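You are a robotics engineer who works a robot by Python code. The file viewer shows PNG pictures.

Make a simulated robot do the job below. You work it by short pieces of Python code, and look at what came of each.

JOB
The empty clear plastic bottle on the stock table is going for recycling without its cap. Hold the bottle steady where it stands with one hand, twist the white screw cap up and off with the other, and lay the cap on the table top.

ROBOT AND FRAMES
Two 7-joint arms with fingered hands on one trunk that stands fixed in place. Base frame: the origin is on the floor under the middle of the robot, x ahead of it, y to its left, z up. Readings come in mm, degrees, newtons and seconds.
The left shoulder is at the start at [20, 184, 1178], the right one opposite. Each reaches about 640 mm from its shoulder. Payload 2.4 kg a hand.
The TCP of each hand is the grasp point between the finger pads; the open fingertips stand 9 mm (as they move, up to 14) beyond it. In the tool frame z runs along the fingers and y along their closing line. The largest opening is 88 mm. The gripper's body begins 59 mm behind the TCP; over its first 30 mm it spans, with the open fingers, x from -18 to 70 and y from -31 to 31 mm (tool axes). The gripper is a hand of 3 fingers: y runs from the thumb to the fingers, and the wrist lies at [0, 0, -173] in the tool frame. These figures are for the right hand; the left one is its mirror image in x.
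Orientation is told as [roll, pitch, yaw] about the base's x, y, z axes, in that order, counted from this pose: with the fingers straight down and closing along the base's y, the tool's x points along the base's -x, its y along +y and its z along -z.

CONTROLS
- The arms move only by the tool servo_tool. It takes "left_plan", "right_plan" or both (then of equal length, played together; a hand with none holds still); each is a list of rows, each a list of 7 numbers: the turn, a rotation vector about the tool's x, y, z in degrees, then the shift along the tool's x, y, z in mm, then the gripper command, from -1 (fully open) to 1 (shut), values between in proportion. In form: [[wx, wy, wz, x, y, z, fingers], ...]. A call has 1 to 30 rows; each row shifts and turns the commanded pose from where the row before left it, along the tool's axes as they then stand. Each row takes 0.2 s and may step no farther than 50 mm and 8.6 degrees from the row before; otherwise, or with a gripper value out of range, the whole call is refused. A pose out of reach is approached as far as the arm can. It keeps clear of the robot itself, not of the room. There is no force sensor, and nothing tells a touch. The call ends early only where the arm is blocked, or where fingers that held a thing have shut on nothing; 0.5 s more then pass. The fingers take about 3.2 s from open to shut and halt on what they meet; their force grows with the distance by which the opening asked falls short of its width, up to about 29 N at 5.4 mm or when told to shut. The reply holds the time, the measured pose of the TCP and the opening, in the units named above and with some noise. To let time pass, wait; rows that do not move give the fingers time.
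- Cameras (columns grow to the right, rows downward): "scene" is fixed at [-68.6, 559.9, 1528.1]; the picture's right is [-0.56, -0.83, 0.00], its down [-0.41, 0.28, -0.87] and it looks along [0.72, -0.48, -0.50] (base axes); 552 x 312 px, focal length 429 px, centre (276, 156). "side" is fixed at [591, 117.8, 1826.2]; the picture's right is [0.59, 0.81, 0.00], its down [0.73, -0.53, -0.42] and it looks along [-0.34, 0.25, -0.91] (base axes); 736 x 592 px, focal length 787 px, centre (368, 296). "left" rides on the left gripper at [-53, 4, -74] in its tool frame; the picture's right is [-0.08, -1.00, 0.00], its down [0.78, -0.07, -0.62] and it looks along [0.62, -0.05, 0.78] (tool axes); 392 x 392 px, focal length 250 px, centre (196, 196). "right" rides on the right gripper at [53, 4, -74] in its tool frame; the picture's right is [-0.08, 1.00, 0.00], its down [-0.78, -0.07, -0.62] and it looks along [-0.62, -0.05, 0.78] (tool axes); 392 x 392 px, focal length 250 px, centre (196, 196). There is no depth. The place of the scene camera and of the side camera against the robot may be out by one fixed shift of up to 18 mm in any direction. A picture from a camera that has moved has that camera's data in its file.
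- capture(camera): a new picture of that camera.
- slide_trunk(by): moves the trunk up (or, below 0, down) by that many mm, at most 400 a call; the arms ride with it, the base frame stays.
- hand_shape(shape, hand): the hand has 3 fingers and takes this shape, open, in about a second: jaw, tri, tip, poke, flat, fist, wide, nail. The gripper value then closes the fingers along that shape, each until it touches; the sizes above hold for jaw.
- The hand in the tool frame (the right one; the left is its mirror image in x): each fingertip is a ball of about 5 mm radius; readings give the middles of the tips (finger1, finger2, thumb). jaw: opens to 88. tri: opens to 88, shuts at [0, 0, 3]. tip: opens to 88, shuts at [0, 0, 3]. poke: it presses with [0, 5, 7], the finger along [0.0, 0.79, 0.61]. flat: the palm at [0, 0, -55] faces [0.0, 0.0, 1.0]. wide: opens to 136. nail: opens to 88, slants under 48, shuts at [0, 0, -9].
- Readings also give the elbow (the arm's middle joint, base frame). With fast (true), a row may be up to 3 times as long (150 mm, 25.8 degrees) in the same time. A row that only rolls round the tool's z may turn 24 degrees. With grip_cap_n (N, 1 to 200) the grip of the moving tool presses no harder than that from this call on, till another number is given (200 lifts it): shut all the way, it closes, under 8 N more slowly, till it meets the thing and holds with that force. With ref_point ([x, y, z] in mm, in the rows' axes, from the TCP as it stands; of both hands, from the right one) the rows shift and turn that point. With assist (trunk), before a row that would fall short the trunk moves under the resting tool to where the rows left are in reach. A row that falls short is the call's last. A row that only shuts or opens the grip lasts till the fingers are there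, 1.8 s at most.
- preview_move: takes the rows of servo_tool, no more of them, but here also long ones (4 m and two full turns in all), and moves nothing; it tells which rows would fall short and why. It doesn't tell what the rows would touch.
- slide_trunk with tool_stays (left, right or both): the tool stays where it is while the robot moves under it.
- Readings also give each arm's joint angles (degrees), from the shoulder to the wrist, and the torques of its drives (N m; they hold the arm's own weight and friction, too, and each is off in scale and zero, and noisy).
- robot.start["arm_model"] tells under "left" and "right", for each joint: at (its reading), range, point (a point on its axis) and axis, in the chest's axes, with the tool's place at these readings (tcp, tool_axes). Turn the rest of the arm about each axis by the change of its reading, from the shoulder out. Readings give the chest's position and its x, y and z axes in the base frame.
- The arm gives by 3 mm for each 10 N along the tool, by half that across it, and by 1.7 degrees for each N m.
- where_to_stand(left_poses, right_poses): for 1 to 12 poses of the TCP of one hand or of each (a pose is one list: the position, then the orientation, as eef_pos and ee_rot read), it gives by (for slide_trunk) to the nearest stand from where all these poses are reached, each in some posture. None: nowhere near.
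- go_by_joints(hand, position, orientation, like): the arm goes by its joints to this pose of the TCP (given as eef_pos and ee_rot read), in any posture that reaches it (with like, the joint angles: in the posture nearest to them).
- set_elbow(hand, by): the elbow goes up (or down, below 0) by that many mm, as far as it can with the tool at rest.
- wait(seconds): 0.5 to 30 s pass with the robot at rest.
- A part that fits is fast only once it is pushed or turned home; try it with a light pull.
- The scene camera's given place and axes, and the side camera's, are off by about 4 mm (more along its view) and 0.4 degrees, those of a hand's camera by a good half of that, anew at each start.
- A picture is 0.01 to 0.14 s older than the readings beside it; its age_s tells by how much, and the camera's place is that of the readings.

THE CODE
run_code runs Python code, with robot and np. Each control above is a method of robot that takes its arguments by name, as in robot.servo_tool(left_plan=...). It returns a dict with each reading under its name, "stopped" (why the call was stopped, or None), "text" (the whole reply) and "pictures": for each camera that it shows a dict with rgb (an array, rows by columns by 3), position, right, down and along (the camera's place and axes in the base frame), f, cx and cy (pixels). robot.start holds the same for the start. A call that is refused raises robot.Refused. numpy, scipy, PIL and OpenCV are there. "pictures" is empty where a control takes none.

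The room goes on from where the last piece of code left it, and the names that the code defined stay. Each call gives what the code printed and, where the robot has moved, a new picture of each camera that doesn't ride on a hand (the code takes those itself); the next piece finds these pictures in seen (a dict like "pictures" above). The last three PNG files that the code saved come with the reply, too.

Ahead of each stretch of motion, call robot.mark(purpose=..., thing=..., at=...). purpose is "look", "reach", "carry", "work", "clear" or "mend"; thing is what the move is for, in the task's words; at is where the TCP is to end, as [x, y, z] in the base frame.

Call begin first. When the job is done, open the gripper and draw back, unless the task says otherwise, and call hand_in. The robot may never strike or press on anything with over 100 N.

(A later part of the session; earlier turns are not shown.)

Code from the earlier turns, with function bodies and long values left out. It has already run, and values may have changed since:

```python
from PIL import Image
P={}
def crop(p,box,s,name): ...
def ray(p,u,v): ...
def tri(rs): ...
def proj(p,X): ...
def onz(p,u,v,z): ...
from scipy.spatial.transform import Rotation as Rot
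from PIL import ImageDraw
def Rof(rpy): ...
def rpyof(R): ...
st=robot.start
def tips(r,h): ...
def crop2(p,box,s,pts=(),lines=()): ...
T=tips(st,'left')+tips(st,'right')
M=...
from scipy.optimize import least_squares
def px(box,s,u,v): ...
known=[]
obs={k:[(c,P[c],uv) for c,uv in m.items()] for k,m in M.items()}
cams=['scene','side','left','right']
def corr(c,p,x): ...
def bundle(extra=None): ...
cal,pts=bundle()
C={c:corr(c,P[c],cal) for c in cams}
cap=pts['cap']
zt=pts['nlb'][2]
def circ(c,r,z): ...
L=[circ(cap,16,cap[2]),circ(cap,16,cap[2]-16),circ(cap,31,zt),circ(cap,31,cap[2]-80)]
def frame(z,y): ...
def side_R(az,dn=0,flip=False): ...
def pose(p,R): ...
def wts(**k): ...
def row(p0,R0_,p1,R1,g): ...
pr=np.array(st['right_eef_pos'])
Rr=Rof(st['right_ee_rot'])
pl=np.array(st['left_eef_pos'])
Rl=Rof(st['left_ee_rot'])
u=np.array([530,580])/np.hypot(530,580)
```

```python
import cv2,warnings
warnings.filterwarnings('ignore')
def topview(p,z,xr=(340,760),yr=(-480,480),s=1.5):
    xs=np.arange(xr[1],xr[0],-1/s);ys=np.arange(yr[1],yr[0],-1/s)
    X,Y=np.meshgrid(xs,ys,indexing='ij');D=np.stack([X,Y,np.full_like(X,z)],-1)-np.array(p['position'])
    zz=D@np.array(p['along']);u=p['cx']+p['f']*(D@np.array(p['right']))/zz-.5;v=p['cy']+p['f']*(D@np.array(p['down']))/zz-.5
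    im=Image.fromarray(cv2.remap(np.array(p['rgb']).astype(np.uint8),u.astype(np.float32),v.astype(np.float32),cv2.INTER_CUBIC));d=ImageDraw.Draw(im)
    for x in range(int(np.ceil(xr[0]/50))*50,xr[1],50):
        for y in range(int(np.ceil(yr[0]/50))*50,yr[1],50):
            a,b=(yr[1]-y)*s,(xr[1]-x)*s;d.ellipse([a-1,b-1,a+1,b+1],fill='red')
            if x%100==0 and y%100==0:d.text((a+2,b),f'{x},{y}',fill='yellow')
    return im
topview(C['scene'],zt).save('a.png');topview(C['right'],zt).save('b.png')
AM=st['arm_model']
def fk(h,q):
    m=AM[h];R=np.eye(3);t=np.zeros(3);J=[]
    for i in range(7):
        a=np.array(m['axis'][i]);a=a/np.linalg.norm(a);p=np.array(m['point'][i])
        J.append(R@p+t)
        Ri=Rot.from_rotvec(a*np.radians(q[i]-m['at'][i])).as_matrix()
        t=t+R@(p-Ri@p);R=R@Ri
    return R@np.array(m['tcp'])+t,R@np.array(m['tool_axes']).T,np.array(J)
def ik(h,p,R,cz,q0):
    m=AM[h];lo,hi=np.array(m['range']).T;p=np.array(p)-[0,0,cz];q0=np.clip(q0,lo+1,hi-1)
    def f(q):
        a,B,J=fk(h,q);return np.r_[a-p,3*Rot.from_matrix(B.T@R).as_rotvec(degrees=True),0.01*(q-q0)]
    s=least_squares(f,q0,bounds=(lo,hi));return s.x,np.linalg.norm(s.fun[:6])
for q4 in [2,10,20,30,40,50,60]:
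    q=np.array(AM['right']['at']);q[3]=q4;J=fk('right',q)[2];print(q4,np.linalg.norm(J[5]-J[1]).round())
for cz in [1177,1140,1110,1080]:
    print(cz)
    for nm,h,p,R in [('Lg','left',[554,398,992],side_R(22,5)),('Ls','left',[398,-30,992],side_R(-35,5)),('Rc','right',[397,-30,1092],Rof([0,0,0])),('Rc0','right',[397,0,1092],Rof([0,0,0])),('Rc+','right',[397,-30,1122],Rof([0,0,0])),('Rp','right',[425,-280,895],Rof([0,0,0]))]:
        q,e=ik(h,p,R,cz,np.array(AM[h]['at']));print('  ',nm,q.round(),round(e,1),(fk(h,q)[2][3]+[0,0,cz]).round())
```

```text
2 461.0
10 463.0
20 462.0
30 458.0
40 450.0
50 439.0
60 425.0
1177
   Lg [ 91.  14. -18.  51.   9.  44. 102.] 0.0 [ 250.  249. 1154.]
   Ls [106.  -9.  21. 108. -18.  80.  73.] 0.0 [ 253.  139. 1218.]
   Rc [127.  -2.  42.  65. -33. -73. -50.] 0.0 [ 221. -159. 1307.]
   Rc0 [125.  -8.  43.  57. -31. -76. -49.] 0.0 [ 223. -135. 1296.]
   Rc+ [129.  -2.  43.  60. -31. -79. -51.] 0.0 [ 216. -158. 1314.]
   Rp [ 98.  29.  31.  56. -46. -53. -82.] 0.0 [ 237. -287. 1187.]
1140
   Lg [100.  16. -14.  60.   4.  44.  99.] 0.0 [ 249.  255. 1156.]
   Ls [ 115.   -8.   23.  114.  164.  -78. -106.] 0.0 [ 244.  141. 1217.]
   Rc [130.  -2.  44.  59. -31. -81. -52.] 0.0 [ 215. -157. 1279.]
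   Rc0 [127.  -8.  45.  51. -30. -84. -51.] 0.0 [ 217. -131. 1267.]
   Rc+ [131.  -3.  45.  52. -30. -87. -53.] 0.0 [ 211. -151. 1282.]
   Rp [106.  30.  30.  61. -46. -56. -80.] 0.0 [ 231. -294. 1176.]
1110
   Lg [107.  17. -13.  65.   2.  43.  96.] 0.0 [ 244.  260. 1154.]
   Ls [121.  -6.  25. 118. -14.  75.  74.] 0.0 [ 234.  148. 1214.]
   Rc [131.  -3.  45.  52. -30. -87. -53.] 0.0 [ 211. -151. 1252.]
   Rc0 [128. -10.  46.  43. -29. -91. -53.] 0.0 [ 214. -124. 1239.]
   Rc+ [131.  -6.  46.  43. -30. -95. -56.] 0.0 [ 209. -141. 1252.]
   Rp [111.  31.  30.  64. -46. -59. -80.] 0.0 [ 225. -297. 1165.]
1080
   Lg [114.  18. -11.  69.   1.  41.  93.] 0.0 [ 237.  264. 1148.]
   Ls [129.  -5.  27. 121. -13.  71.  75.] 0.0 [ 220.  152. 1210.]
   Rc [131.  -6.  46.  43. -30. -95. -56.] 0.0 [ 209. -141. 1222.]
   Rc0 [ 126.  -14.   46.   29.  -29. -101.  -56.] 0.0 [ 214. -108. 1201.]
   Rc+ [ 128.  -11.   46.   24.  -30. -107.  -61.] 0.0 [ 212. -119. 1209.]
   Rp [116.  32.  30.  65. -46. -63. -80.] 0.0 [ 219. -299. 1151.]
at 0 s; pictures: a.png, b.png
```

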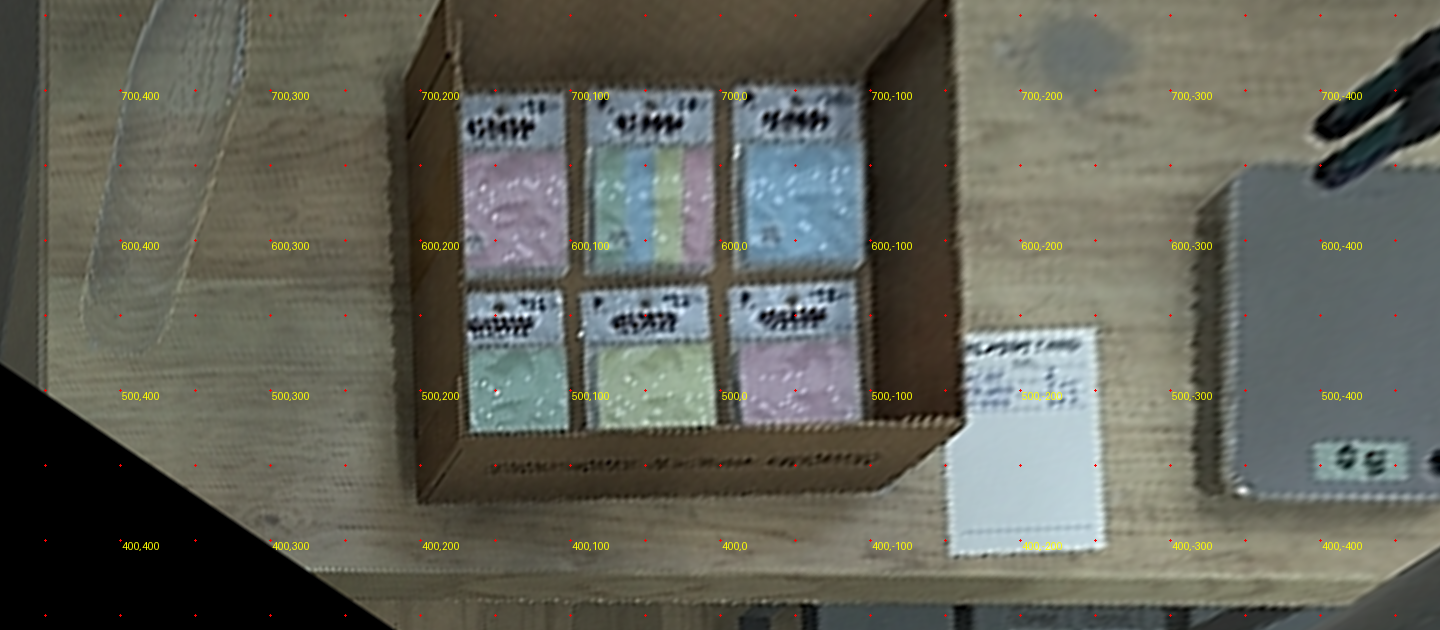

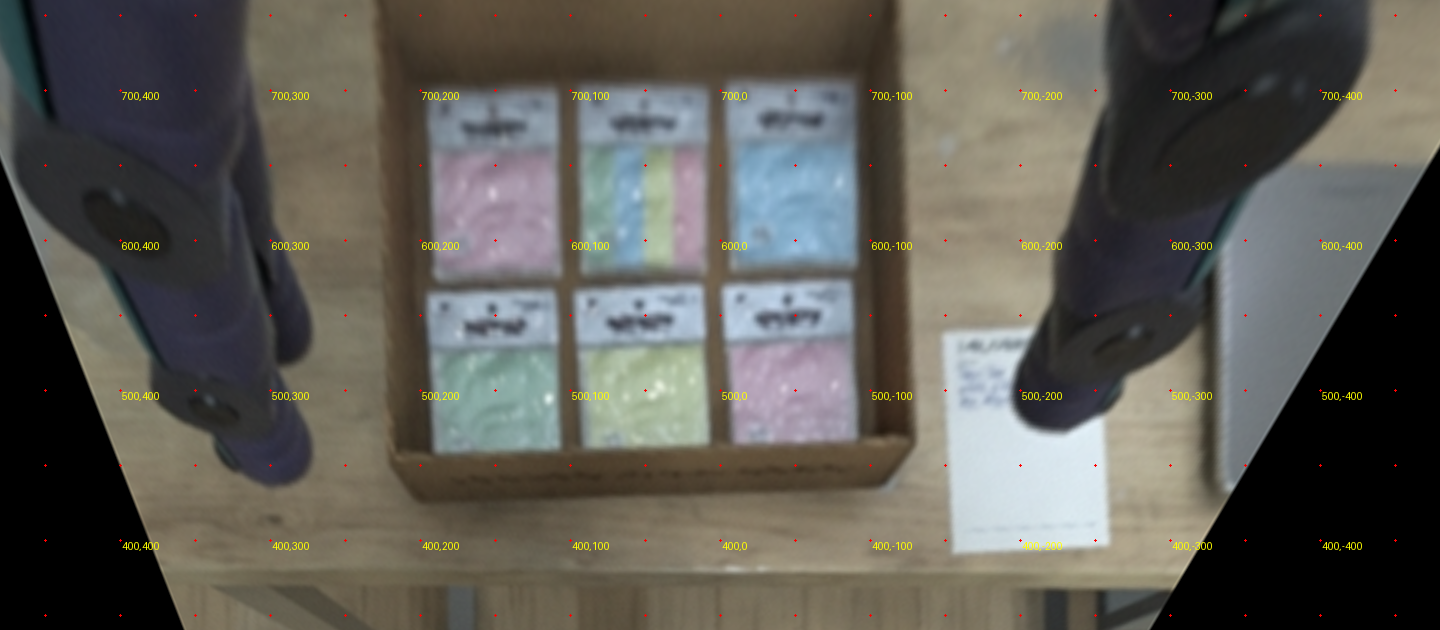

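```python
from scipy.interpolate import PchipInterpolator, CubicSpline
from scipy.spatial.transform import Slerp
def cur(r,h): return np.array(r[h+'_eef_pos'],float),Rof(r[h+'_ee_rot'])
def path(wps,n,ease=0.5):
    ps=np.array([w[0] for w in wps],float);Rs=Rot.from_matrix([w[1] for w in wps])
    d=np.maximum(np.linalg.norm(np.diff(ps,axis=0),axis=1)/50,np.degrees((Rs[:-1].inv()*Rs[1:]).magnitude())/8.6)+1e-6
    s=np.r_[0,np.cumsum(d)]/d.sum();t=np.linspace(0,1,n+1);t=np.clip(t-ease*np.sin(2*np.pi*t)/(2*np.pi),0,s[-1])
    return list(zip(PchipInterpolator(s,ps)(t),Slerp(s,Rs)(t).as_matrix()))
def rows(pp,g):
    g=np.broadcast_to(g,(len(pp)-1,))
    out=[row(*pp[i],*pp[i+1],g[i]) for i in range(len(pp)-1)]
    a=np.array(out);print('rows',len(out),'max deg',np.linalg.norm(a[:,:3],axis=1).max().round(1),'max mm',np.linalg.norm(a[:,3:6],axis=1).max().round(1))
    return out
B=np.array([550.,396.5,0]);AZ=22;Rg=side_R(AZ,5)
G=B+[0,0,990]+Rg[:,2]*3
pre=G-Rg[:,2]*75
wl=[(pl,Rl),(np.array([375,325,1130.]),Slerp([0,1],Rot.from_matrix([Rl,Rg]))(0.6).as_matrix()),(pre,Rg)]
pp=path(wl,16)
rl=rows(pp,-1)
S=np.array([396.,0,0]);Rs_=side_R(-35,5)
more=[(pre,Rg),(G,Rg),(G+[0,0,8],Rg),(np.array([400,270,998.]),side_R(5,5)),(np.array([382,190,998.]),side_R(-8,5)),(np.array([385,60,998.]),side_R(-27,5)),(S+[0,0,990],Rs_)]
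print(robot.preview_move(left_plan=rl+rows(more,-1))['text'])
q=np.array(AM['left']['at'])
for p,R in pp[1:]+more[1:]:
    q,e=ik('left',p,R,1177,q);print(p.round(),q.round(),round(e,1),(fk('left',q)[2][3]+[0,0,1177]).round())
```

```text
rows 16 max deg 8.1 max mm 36.6
rows 6 max deg 19.0 max mm 199.1
left hand would fall short: row 12, 13, 14, 15, 16, 17, 18, 19, 20, 21, 22 (row 12: the arm would meet the other arm; short by 23.0 mm and 4.0 degrees; another posture of the arm reaches the last pose; with assist the robot looks for a place from which the rows are in reach)
left fingertips at the last pose, as now bent (base frame): [[427.0, 38.0, 997.0], [425.0, 39.0, 981.0], [369.0, -43.0, 989.0]]
[ 275.  291. 1310.] [ 167.   -7.  -40.   70.   15. -101.   55.] 0.0 [  93.  174. 1406.]
[ 279.  292. 1298.] [169.  -8. -40.  76.  16. -95.  55.] 0.0 [  87.  167. 1408.]
[ 285.  294. 1284.] [170. -10. -40.  83.  18. -87.  54.] 0.0 [  81.  160. 1409.]
[ 294.  297. 1267.] [170. -13. -42.  91.  23. -78.  51.] 0.0 [  80.  148. 1407.]
[ 305.  300. 1245.] [170. -15. -43.  99.  29. -67.  48.] 0.0 [  80.  139. 1406.]
[ 319.  305. 1220.] [170. -16. -41. 108.  36. -53.  43.] 0.0 [  80.  137. 1405.]
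[ 335.  311. 1192.] [170. -13. -37. 116.  45. -36.  36.] 0.0 [  82.  147. 1407.]
[ 354.  317. 1162.] [170.  -3. -29. 122.  63. -16.  18.] 0.0 [  84.  183. 1409.]
[ 373.  324. 1132.] [170.  19. -17. 126.  28.  14.  44.] 0.0 [  83.  269. 1393.]
[ 394.  332. 1103.] [162.  31. -11. 126.  17.  33.  47.] 0.0 [ 108.  311. 1361.]
[ 414.  340. 1077.] [150.  38.  -5. 122.   8.  46.  51.] 0.0 [ 135.  335. 1325.]
[ 433.  348. 1054.] [138.  42.   0. 116.   0.  54.  56.] 0.0 [ 160.  343. 1293.]
[ 449.  355. 1035.] [127.  42.   5. 109.  -4.  60.  60.] 0.0 [ 179.  342. 1265.]
[ 462.  361. 1020.] [118.  41.   9. 102.  -7.  63.  64.] 0.0 [ 194.  338. 1242.]
[ 474.  365. 1007.] [111.  39.  11.  95.  -9.  65.  67.] 0.0 [ 204.  332. 1222.]
[483. 370. 996.] [105.  38.  13.  88. -10.  67.  70.] 0.0 [ 213.  326. 1203.]
[553. 398. 990.] [90. 30. 18. 52. -8. 44. 77.] 0.0 [ 231.  296. 1153.]
[553. 398. 998.] [92. 30. 18. 54. -8. 45. 76.] 0.0 [ 231.  299. 1161.]
[400. 270. 998.] [111.  41.   9. 120. -27.  86.  64.] 0.0 [ 201.  337. 1218.]
[382. 190. 998.] [107.  33.  13. 127. -31.  90.  60.] 0.0 [ 221.  311. 1213.]
[385.  60. 998.] [103.  17.  24. 121. -30.  84.  58.] 0.0 [ 251.  244. 1208.]
[396.   0. 990.] [101.   9.  28. 111. -30.  76.  60.] 0.0 [ 258.  208. 1199.]
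at 0 s; pictures: scene, side
```

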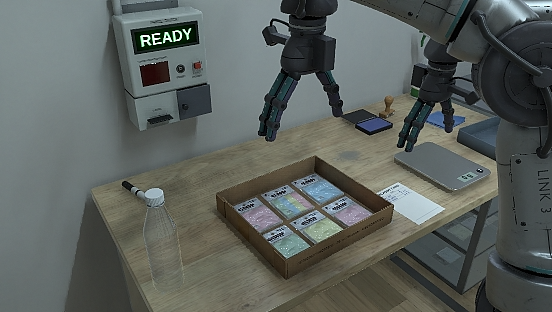

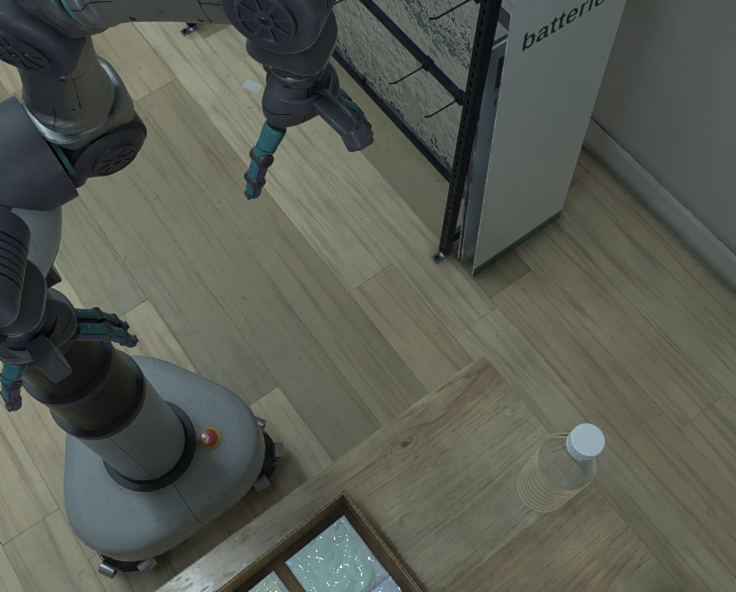

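```python
def ike(h,p,R,cz,q0,el):
    m=AM[h];lo,hi=np.array(m['range']).T;p=np.array(p)-[0,0,cz];q0=np.clip(q0,lo+1,hi-1);el=np.array(el)-[0,0,cz]
    def f(q):
        a,B_,J=fk(h,q);return np.r_[a-p,3*Rot.from_matrix(B_.T@R).as_rotvec(degrees=True),0.02*(J[3]-el)]
    s=least_squares(f,q0,bounds=(lo,hi));return s.x,np.linalg.norm(s.fun[:6])
pre=G-Rg[:,2]*85
q0=np.array(AM['left']['at'])
for el in [(190,360,1150),(160,370,1090),(140,340,1040)]:
    q,e=ike('left',pre,Rg,1177,np.array([105,38,13,88,-10,67,70.]),el)
    print('el',el,q.round(),round(e,1),(fk('left',q)[2][3]+[0,0,1177]).round())
    for t in np.linspace(0,1,9):
        a,Bm,J=fk('left',q0+(q-q0)*t);print('    ',(a+[0,0,1177]).round(),Bm[:,2].round(2),(J[5]+[0,0,1177]).round(),'d bottle',np.hypot(*(a[:2]-B[:2])).round())
    for p,R in more[1:]:
        q,e=ik('left',p,R,1177,q);print('  ->',p.round(),q.round(),round(e,1),(fk('left',q)[2][3]+[0,0,1177]).round())
```

```text
el (190, 360, 1150) [ 95.  55.  41.  92. -19.  64.  49.] 0.0 [ 173.  370. 1170.]
     [ 270.  289. 1319.] [ 0.  0. -1.] [ 270.  289. 1492.] d bottle 300.0
     [ 343.  315. 1242.] [ 0.08  0.04 -1.  ] [ 330.  308. 1414.] d bottle 222.0
     [ 402.  322. 1161.] [ 0.19  0.03 -0.98] [ 368.  316. 1331.] d bottle 166.0
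     [ 445.  315. 1087.] [ 0.34 -0.01 -0.94] [ 386.  317. 1250.] d bottle 132.0
     [ 476.  302. 1029.] [ 0.51 -0.06 -0.86] [ 387.  312. 1177.] d bottle 120.0
     [496. 292. 992.] [ 0.69 -0.08 -0.72] [ 377.  305. 1117.] d bottle 118.0
     [505. 297. 977.] [ 0.84 -0.02 -0.54] [ 359.  300. 1070.] d bottle 109.0
     [499. 322. 980.] [ 0.94  0.14 -0.32] [ 337.  298. 1035.] d bottle 90.0
     [474. 366. 997.] [ 0.92  0.37 -0.09] [ 314.  301. 1012.] d bottle 82.0
  -> [553. 398. 990.] [ 84.  39.  45.  52. -19.  42.  61.] 0.0 [ 214.  320. 1137.]
  -> [553. 398. 998.] [ 86.  40.  45.  54. -18.  42.  59.] 0.0 [ 213.  324. 1143.]
  -> [400. 270. 998.] [ 94.  64.  40. 120. -36.  72.  41.] 0.0 [ 140.  392. 1165.]
  -> [382. 190. 998.] [ 91.  57.  40. 127. -40.  74.  38.] 0.0 [ 166.  375. 1160.]
  -> [385.  60. 998.] [ 88.  36.  47. 121. -38.  69.  37.] 0.0 [ 223.  311. 1153.]
  -> [396.   0. 990.] [ 86.  26.  50. 111. -37.  62.  39.] 0.0 [ 242.  271. 1146.]
el (160, 370, 1090) [ 55.  63.  97.  92. -28.  55.  24.] 0.0 [ 130.  385. 1105.]
     [ 270.  289. 1319.] [ 0.  0. -1.] [ 270.  289. 1492.] d bottle 300.0
     [ 354.  285. 1207.] [-0.03 -0.02 -1.  ] [ 360.  289. 1380.] d bottle 225.0
     [ 405.  250. 1094.] [ 0.01 -0.14 -0.99] [ 403.  274. 1265.] d bottle 207.0
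     [ 430.  196. 1005.] [ 0.11 -0.32 -0.94] [ 410.  251. 1168.] d bottle 234.0
     [448. 148. 954.] [ 0.29 -0.49 -0.82] [ 397.  233. 1096.] d bottle 268.0
     [471. 133. 938.] [ 0.54 -0.53 -0.65] [ 377.  226. 1050.] d bottle 275.0
     [495. 169. 944.] [ 0.8  -0.39 -0.46] [ 357.  236. 1024.] d bottle 234.0
     [502. 254. 963.] [ 0.96 -0.05 -0.28] [ 337.  262. 1012.] d bottle 150.0
     [474. 366. 997.] [ 0.92  0.37 -0.09] [ 314.  301. 1012.] d bottle 82.0
  -> [553. 398. 990.] [ 62.  44.  98.  52. -35.  33.  33.] 0.0 [ 188.  333. 1091.]
  -> [553. 398. 998.] [ 63.  46.  98.  54. -32.  33.  31.] 0.0 [ 186.  337. 1095.]
  -> [400. 270. 998.] [ 51.  72.  91. 120. -39.  61.  25.] 0.0 [  97.  403. 1115.]
  -> [382. 190. 998.] [ 51.  66.  89. 127. -42.  59.  19.] 0.0 [ 112.  393. 1100.]
  -> [385.  60. 998.] [ 56.  47.  86. 121. -39.  51.  11.] 0.0 [ 169.  343. 1074.]
  -> [396.   0. 990.] [ 58.  36.  85. 111. -38.  45.  12.] 0.0 [ 195.  305. 1064.]
el (140, 340, 1040) [ 23.  51. 147.  92. -31.  44.  -1.] 0.0 [ 102.  362. 1038.]
     [ 270.  289. 1319.] [ 0.  0. -1.] [ 270.  289. 1492.] d bottle 300.0
     [ 360.  250. 1182.] [-0.13 -0.05 -0.99] [ 382.  258. 1354.] d bottle 240.0
     [ 390.  169. 1052.] [-0.18 -0.23 -0.96] [ 420.  209. 1218.] d bottle 279.0
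     [385.  70. 973.] [-0.15 -0.52 -0.84] [ 411.  160. 1119.] d bottle 366.0
     [390.  -7. 955.] [ 0.01 -0.78 -0.62] [ 388.  129. 1063.] d bottle 434.0
     [429. -20. 972.] [ 0.34 -0.87 -0.37] [ 370.  130. 1036.] d bottle 434.0
     [485.  50. 986.] [ 0.73 -0.66 -0.2 ] [ 359.  164. 1021.] d bottle 352.0
     [511. 194. 986.] [ 0.97 -0.19 -0.14] [ 343.  226. 1010.] d bottle 206.0
     [474. 366. 997.] [ 0.92  0.37 -0.09] [ 314.  301. 1012.] d bottle 82.0
  -> [553. 398. 990.] [ 44.  36. 145.  52. -44.  22.   5.] 0.0 [ 175.  313. 1046.]
  -> [553. 398. 998.] [ 44.  38. 143.  54. -39.  23.   2.] 0.0 [ 174.  318. 1050.]
  -> [400. 270. 998.] [ 10.  64. 140. 120. -38.  50.   8.] 0.0 [  61.  392. 1063.]
  -> [382. 190. 998.] [ 12.  59. 134. 127. -39.  46.   1.] 0.0 [  67.  380. 1046.]
  -> [385.  60. 998.] [ 27.  43. 120. 121. -31.  39. -14.] 0.0 [ 119.  330. 1013.]
  -> [396.   0. 990.] [ 34.  33. 114. 111. -29.  32. -17.] 0.0 [ 148.  294. 1005.]
at 0 s; pictures: none, as the robot has not moved
```

```python
pre=G-Rg[:,2]*110+[0,0,8]
q,e=ike('left',pre,Rg,1177,np.array([95,55,41,92,-19,64,49.]),(180,365,1165));print(q.round(),e)
mind=1e9
for t in np.linspace(0,1,40):
    a,Bm,J=fk('left',q0+(q-q0)*t)
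    for tp in ([0,50,3],[0,-50,3],[-70,0,-70]): mind=min(mind,np.hypot(*((a+Bm@tp)[:2]-B[:2])))
print('min dist',mind)
assert mind>60
def show(r,hs=('left','right')):
    print('t',r['t'],'stopped',r['stopped'],'chest',r['chest position'])
    for h in hs: print(h,r[h+'_eef_pos'],r[h+'_ee_rot'],'w',r[h+'_gripper_width'],'\n   q',r[h+'_joint angles'],'tq',r[h+'_joint torques'],'el',r[h+'_elbow'],'\n   tips',r[h+'_fingertips'])
robot.mark(purpose='reach',thing='empty clear plastic bottle',at=G.tolist())
r=robot.go_by_joints(hand='left',position=pre.tolist(),orientation=rpyof(Rg).tolist(),like=q.tolist());show(r)
def cap_(c): return robot.capture(camera=c)['pictures'][c]
P1={c:cap_(c) for c in cams}
L=[circ(cap,16,cap[2]),circ(cap,16,cap[2]-16),circ(cap,30,zt),circ(cap,30,990),circ(cap,30,940)]
crop2(corr('left',P1['left'],cal),(0,0,392,392),3,tips(r,'left'),L).save('a.png')
crop2(P1['left'],(0,0,392,392),3).save('b.png')
crop2(corr('side',P1['side'],cal),(380,300,640,550),4,tips(r,'left')).save('c.png')
```

```text
[102.  57.  33. 102. -18.  70.  49.] 0.014669723379298
min dist 73.31827555154402
t 3.5 stopped None chest [1.0, -1.1, 1177.0]
left [451.1, 357.0, 1007.6] [0.1, -85.0, 22.0] w 88.1 
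   q [101.6, 57.0, 33.8, 102.3, -18.6, 69.7, 48.2] tq [6.82, -0.93, 1.41, -0.46, -0.21, 0.18, 0.03] el [166.8, 376.2, 1185.5] 
   tips [[-7.7, 48.6, 2.5], [8.0, 48.7, 2.9], [0.1, -50.6, 2.7]]
right [271.1, 54.9, 1231.8] [0.1, -0.1, -0.1] w 87.9 
   q [152.8, -9.4, 57.1, 66.4, -17.8, -90.6, -34.5] tq [5.7, 3.02, 0.59, -2.88, 0.02, 0.08, 0.0] el [138.6, -125.3, 1376.2] 
   tips [[8.3, 48.9, 4.2], [-7.9, 49.2, 4.9], [0.2, -50.2, 3.2]]
at 4 s; pictures: scene, side, a.png, b.png, c.png
```

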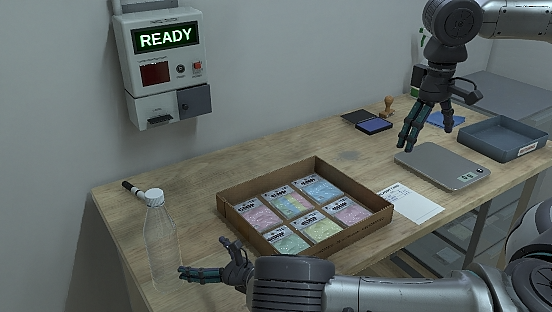

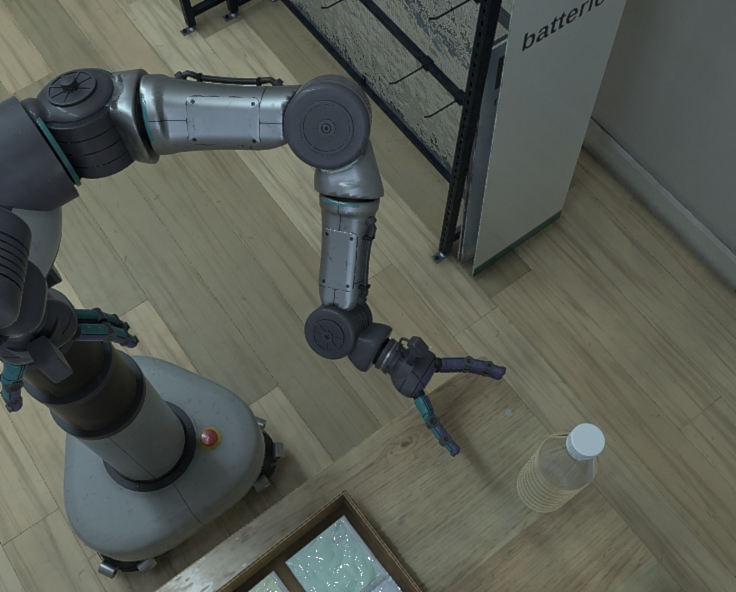

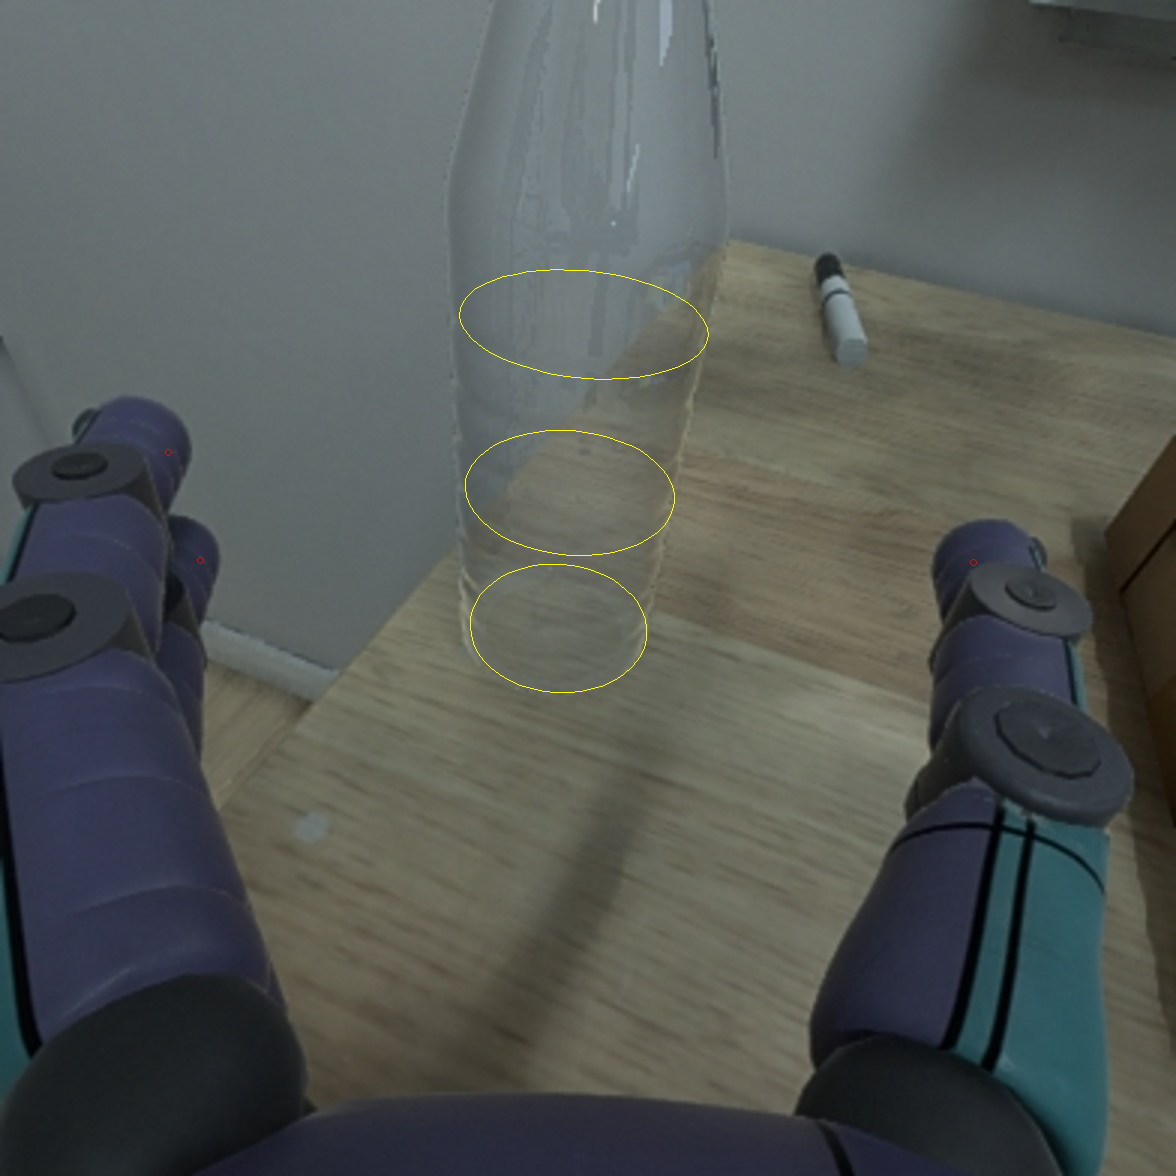

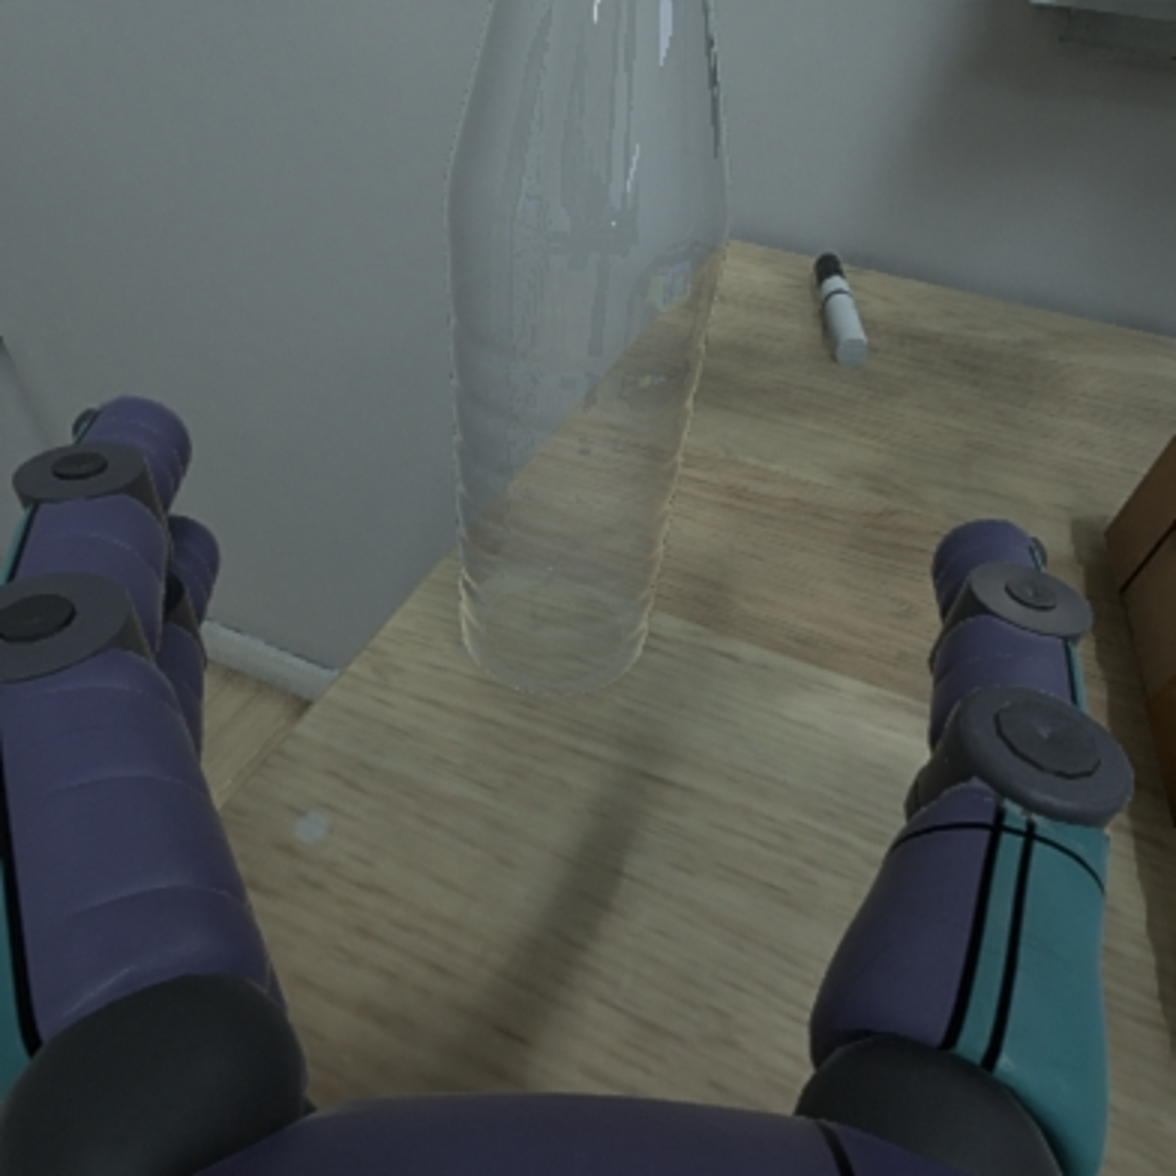

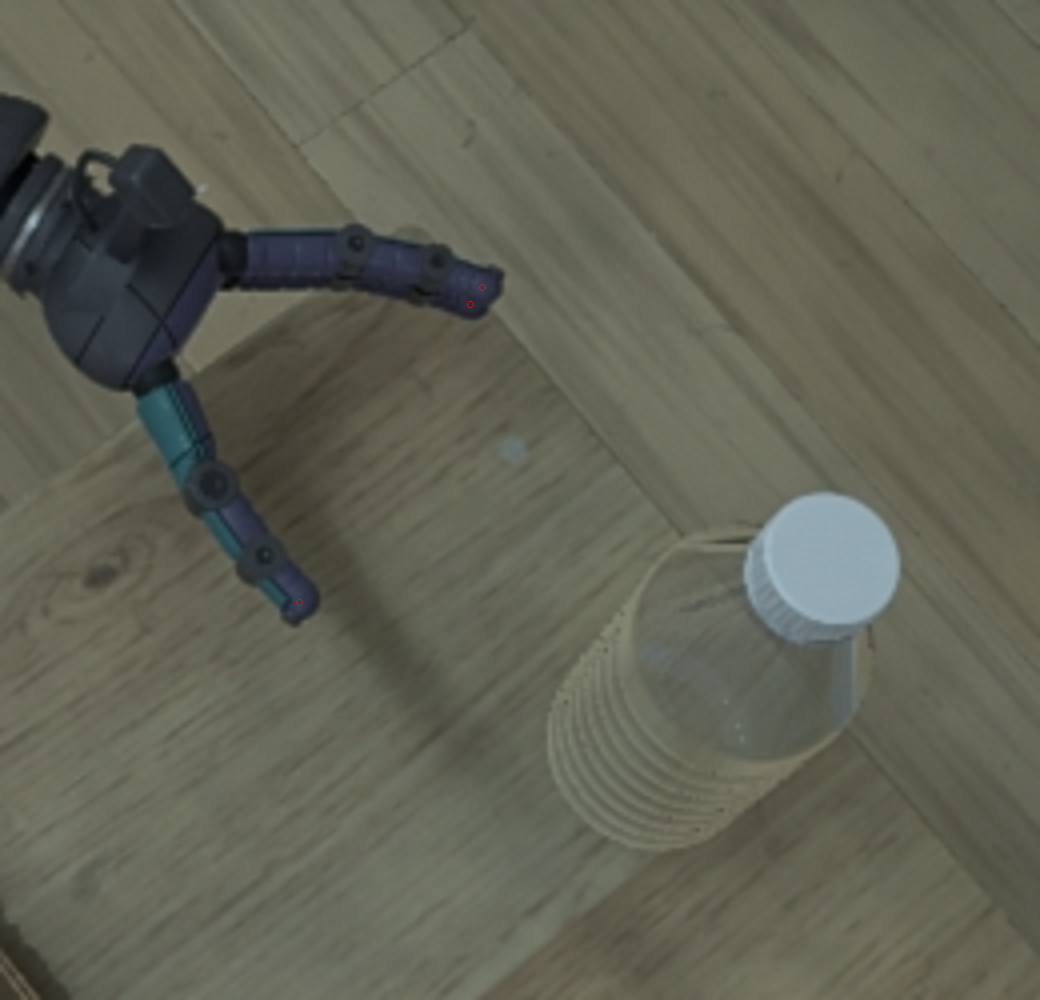

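```python
B=np.array([549.5,396.7,0]);G=B+[0,0,995]+Rg[:,2]*5
pp=path([cur(r,'left'),(G,Rg)],6,0.7)
rl=rows(pp,-1)+[[0,0,0,0,0,0,1],[0,0,0,0,0,0,1]]
pv=robot.preview_move(left_plan=rl)['text'];print(pv)
assert 'fall short' not in pv
robot.mark(purpose='reach',thing='empty clear plastic bottle',at=G.tolist())
r=robot.servo_tool(left_plan=rl,grip_cap_n=22);show(r,['left'])
P2={c:cap_(c) for c in cams}
L=[circ(B,31,zt),circ(B,31,995),circ(B,31,940)]
crop2(corr('left',P2['left'],cal),(0,0,392,392),3,tips(r,'left'),L).save('a.png')
crop2(corr('scene',P2['scene'],cal),(90,160,240,312),6,tips(r,'left'),[circ(cap,16,cap[2])]).save('b.png')
crop2(corr('side',P2['side'],cal),(440,370,640,550),5,tips(r,'left'),[circ(cap,16,cap[2]),circ(B,31,995)]).save('c.png')
```

```text
rows 6 max deg 0.0 max mm 29.4
every row is in reach
left fingertips at the last pose, as now bent (base frame): [[539.0, 445.0, 1002.0], [538.0, 444.0, 986.0], [575.0, 353.0, 994.0]]
t 7.4 stopped None chest [1.0, -1.2, 1177.2]
left [554.7, 398.0, 992.7] [0.2, -85.0, 21.6] w 48.1 
   q [85.9, 37.5, 39.4, 51.7, -17.1, 41.9, 63.8] tq [8.99, 0.09, 0.96, -1.4, -0.1, 0.33, 0.0] el [219.6, 316.0, 1142.2] 
   tips [[-7.9, 28.9, 3.2], [7.5, 29.6, 2.4], [0.1, -30.9, 1.7]]
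at 7 s; pictures: scene, side, a.png, b.png, c.png
```

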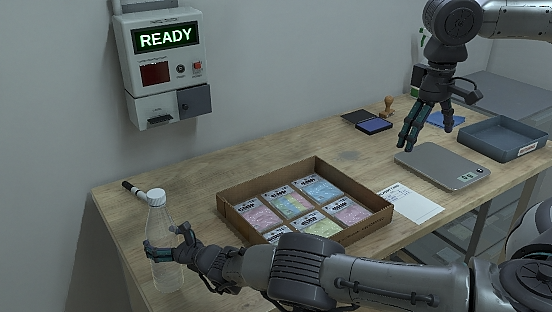

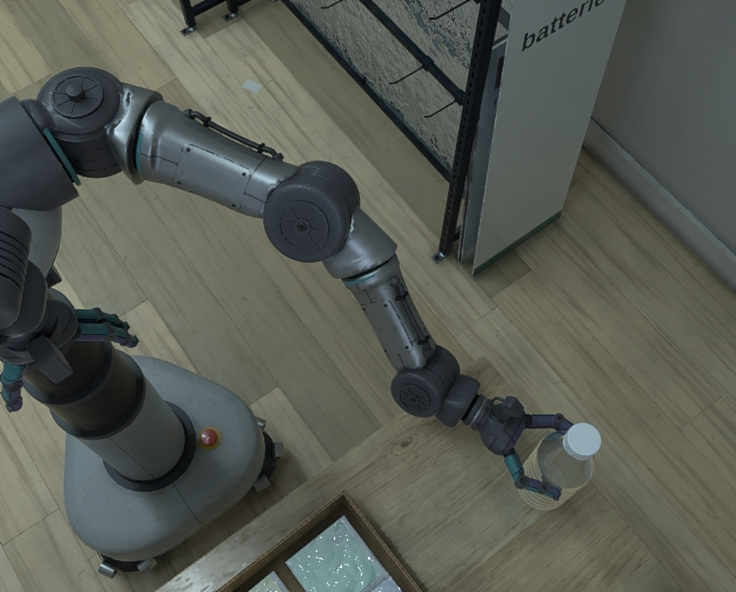

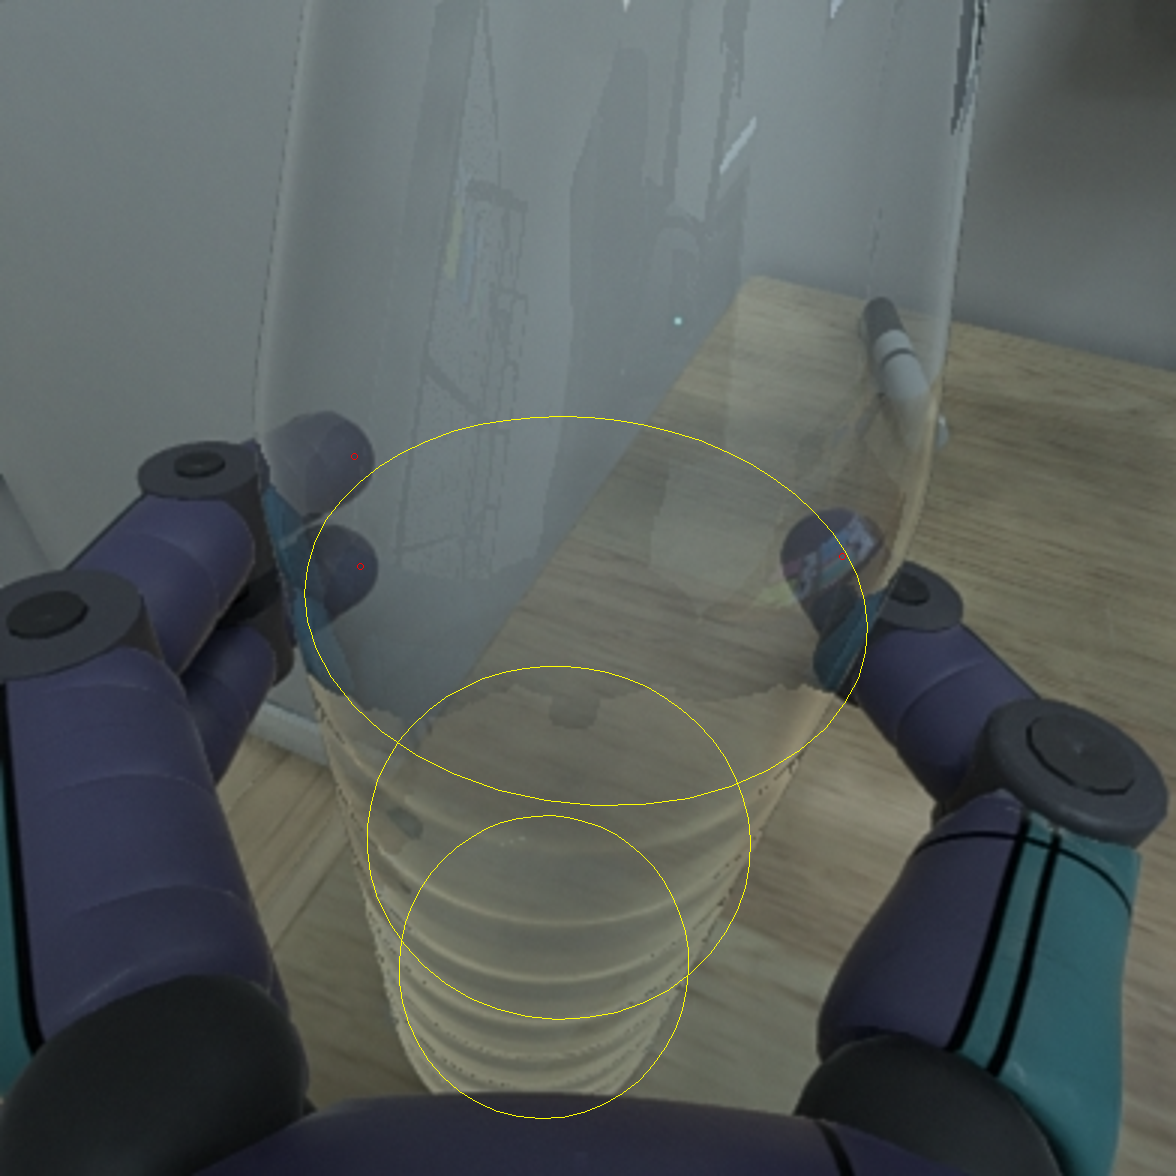

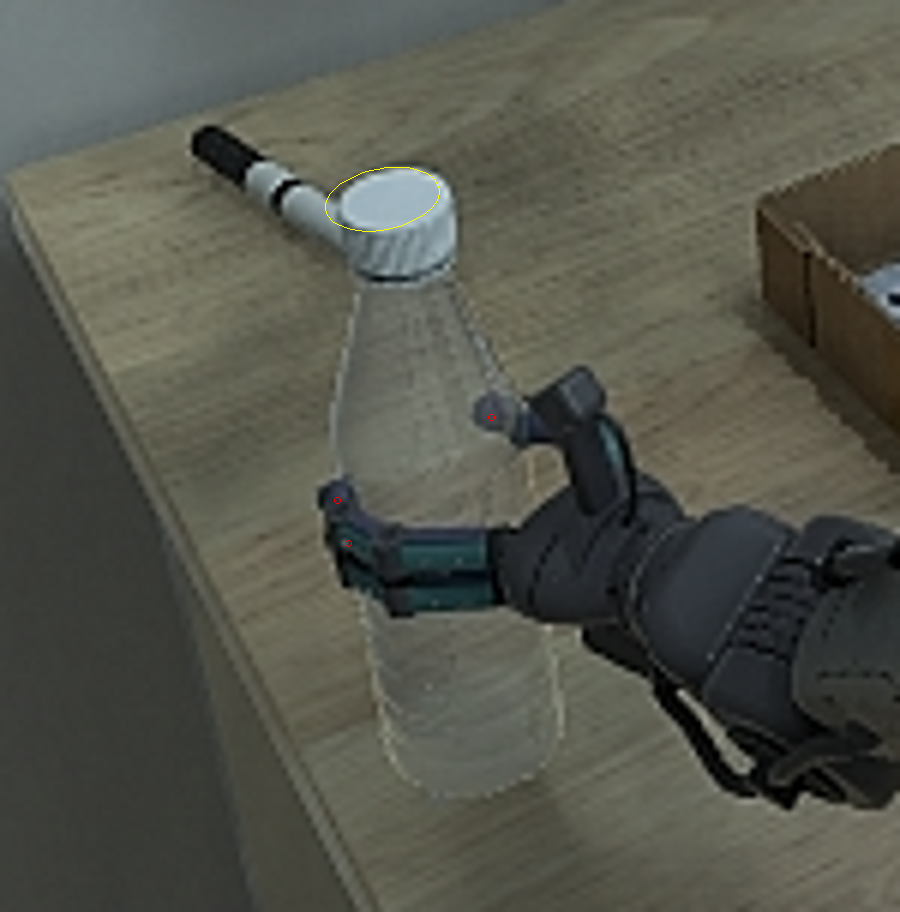

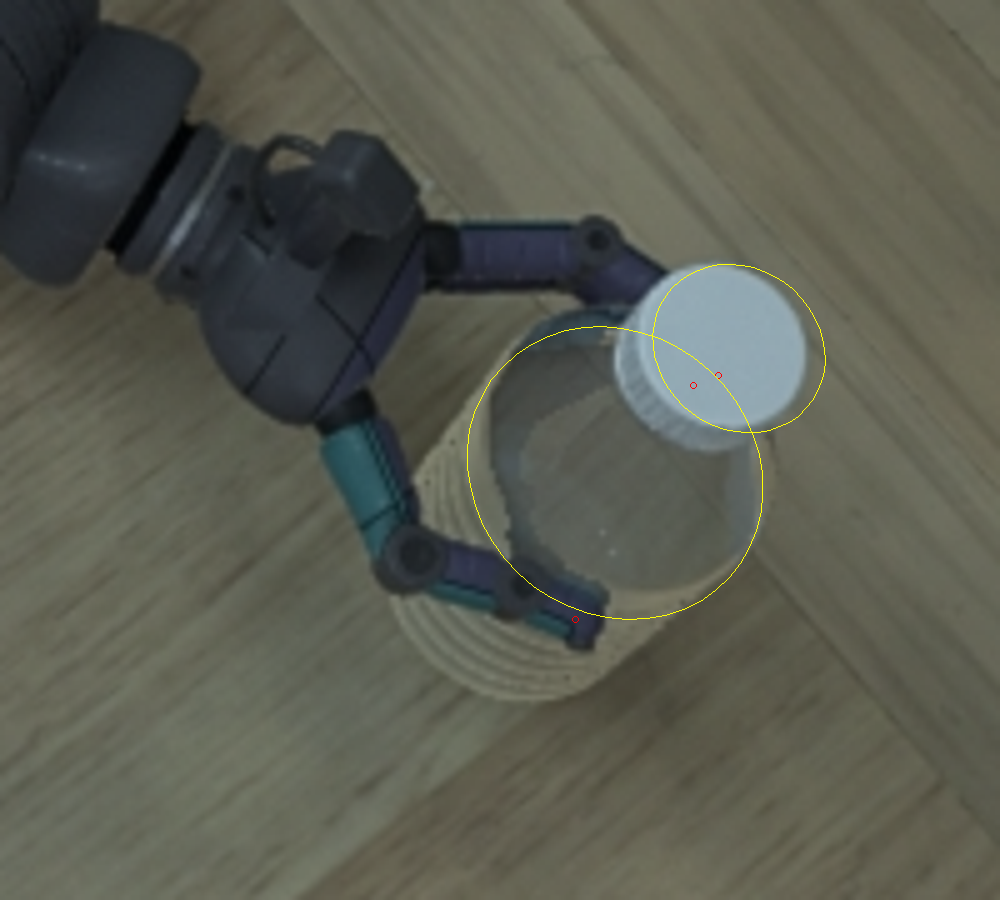

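```python
cap2,e=tri([ray(C['scene'],*px((90,160),6,397,199)),ray(C['side'],*px((440,370),5,722,345))]);print(cap2,e,cap)
pg,Rg2=cur(r,'left')
base=np.array([549.0,396.3,zt]);ax=(cap2-base)/np.linalg.norm(cap2-base);print(ax)
Rfix=Rot.from_rotvec(np.cross(ax,[0,0,1])).as_matrix()
base_t=Rg2.T@(base-pg);cap_t=Rg2.T@(cap2-pg);print(base_t,cap_t)
def Rz(a): return Rot.from_euler('z',a,degrees=True).as_matrix()
def lpose(x,y,dz,yaw):
    R=Rz(yaw)@Rfix@Rg2;return np.array([x,y,zt+dz])-R@base_t,R
S=np.array([395.,-10])
wl=[(pg,Rg2),lpose(540,391,12,-1),lpose(420,305,14,-14),lpose(376,200,14,-28),lpose(378,70,14,-46),lpose(392,-5,10,-56),lpose(*S,0.5,-57)]
N=26
ppl=path(wl,N,0.8);rl=rows(ppl,1)
pr,Rr=cur(r,'right')
Y0=-208
pp_=path([(pr,Rr),(np.array([375,-10,1200.]),Rr),(np.array([*S,1140.]),Rr)],N,0.5)
ppr=[(pr,Rr)]+[(pp_[i][0],Rof([0,0,Y0*i/N])) for i in range(1,N+1)]
rr=rows(ppr,-0.3)
print(robot.preview_move(left_plan=rl,right_plan=rr)['text'])
for p,R in ppl: print((p+R@base_t).round(),end=' ')
```

```text
[ 547.63730477  393.35407201 1098.69547261] [0.5, 0.5] [ 550.12858704  396.21274441 1098.34014335]
[-0.00632499 -0.01367362  0.99988651]
[109.52620745   0.50500129   3.63591415] [-104.87073904   -1.65868336  -17.48952218]
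rows 26 max deg 4.6 max mm 36.2
rows 26 max deg 8.0 max mm 10.4
every row is in reach
left fingertips at the last pose, as now bent (base frame): [[421.0, 8.0, 1002.0], [420.0, 9.0, 986.0], [385.0, -40.0, 995.0]]
right fingertips at the last pose, as now bent (base frame): [[378.0, -58.0, 1137.0], [364.0, -50.0, 1137.0], [418.0, 33.0, 1138.0]]
[549. 396. 883.] [547. 395. 887.] [544. 393. 892.] [540. 391. 895.] [534. 388. 896.] [525. 383. 896.] [512. 376. 896.] [494. 366. 897.] [473. 352. 897.] [450. 335. 897.] [428. 314. 897.] [410. 291. 897.] [393. 261. 897.] [380. 228. 897.] [376. 195. 897.] [376. 162. 897.] [377. 131. 897.] [377. 101. 897.] [378.  75. 897.] [379.  52. 897.] [383.  31. 897.] [386.  15. 896.] [389.   4. 895.] [391.  -2. 894.] [393.  -6. 892.] [394.  -8. 888.] [395. -10. 884.]
at 7 s; pictures: scene, side
```

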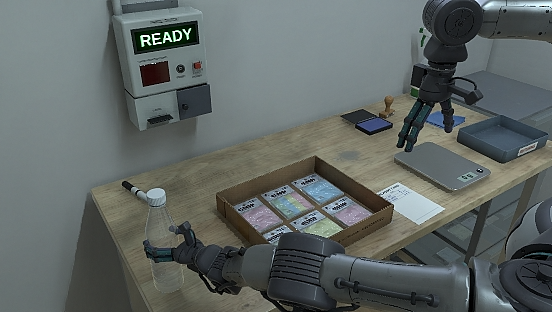

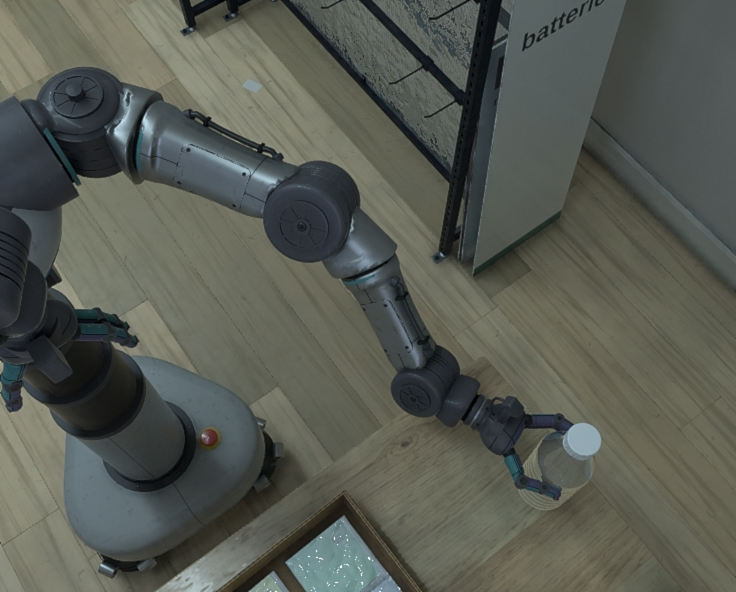

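```python
robot.mark(purpose='carry',thing='empty clear plastic bottle',at=ppl[-1][0].tolist())
r=robot.servo_tool(left_plan=rl,right_plan=rr);show(r)
print('aim',ppl[-1][0].round(1),rpyof(ppl[-1][1]).round(1))
p,R=cur(r,'left');capS=p+R@cap_t;baseS=p+R@base_t;print(capS,baseS)
P3={c:cap_(c) for c in cams}
L=[circ(capS,16,capS[2]),circ(capS,16,capS[2]-16),circ(baseS,30,baseS[2])]
crop2(corr('right',P3['right'],cal),(0,0,392,392),3,tips(r,'right'),L).save('a.png')
crop2(corr('scene',P3['scene'],cal),(320,70,470,260),6,tips(r,'right'),L).save('b.png')
crop2(corr('left',P3['left'],cal),(0,0,392,392),3,tips(r,'left'),L[2:]).save('c.png')
```

```text
t 13.0 stopped None chest [0.9, -1.3, 1177.0]
left [401.8, -13.5, 993.2] [-8.0, -84.3, -27.0] w 27.4 
   q [91.4, 19.6, 45.3, 109.9, -32.5, 65.0, 44.4] tq [7.11, -0.5, 1.28, 0.07, -0.15, 0.19, 0.03] el [254.3, 247.8, 1163.2] 
   tips [[-7.9, 13.9, 1.8], [8.0, 14.3, 2.0], [0.1, -17.3, 1.3]]
right [394.6, -10.5, 1140.2] [0.0, 0.3, 152.2] w 56.5 
   q [136.6, -16.9, 19.6, 53.8, -2.0, -80.2, 143.7] tq [7.53, 2.98, -0.17, -3.18, 0.05, -0.03, 0.02] el [194.0, -108.0, 1325.9] 
   tips [[7.1, 32.9, 3.9], [-8.4, 33.8, 3.9], [-0.2, -34.6, 3.2]]
aim [401.2 -13.6 993.1] [ -5.8 -84.3 -29.4]
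[ 395.87984637   -9.59517632 1099.29529046] [395.35937962 -10.22500078 883.85075306]
at 13 s; pictures: scene, side, a.png, b.png, c.png
```

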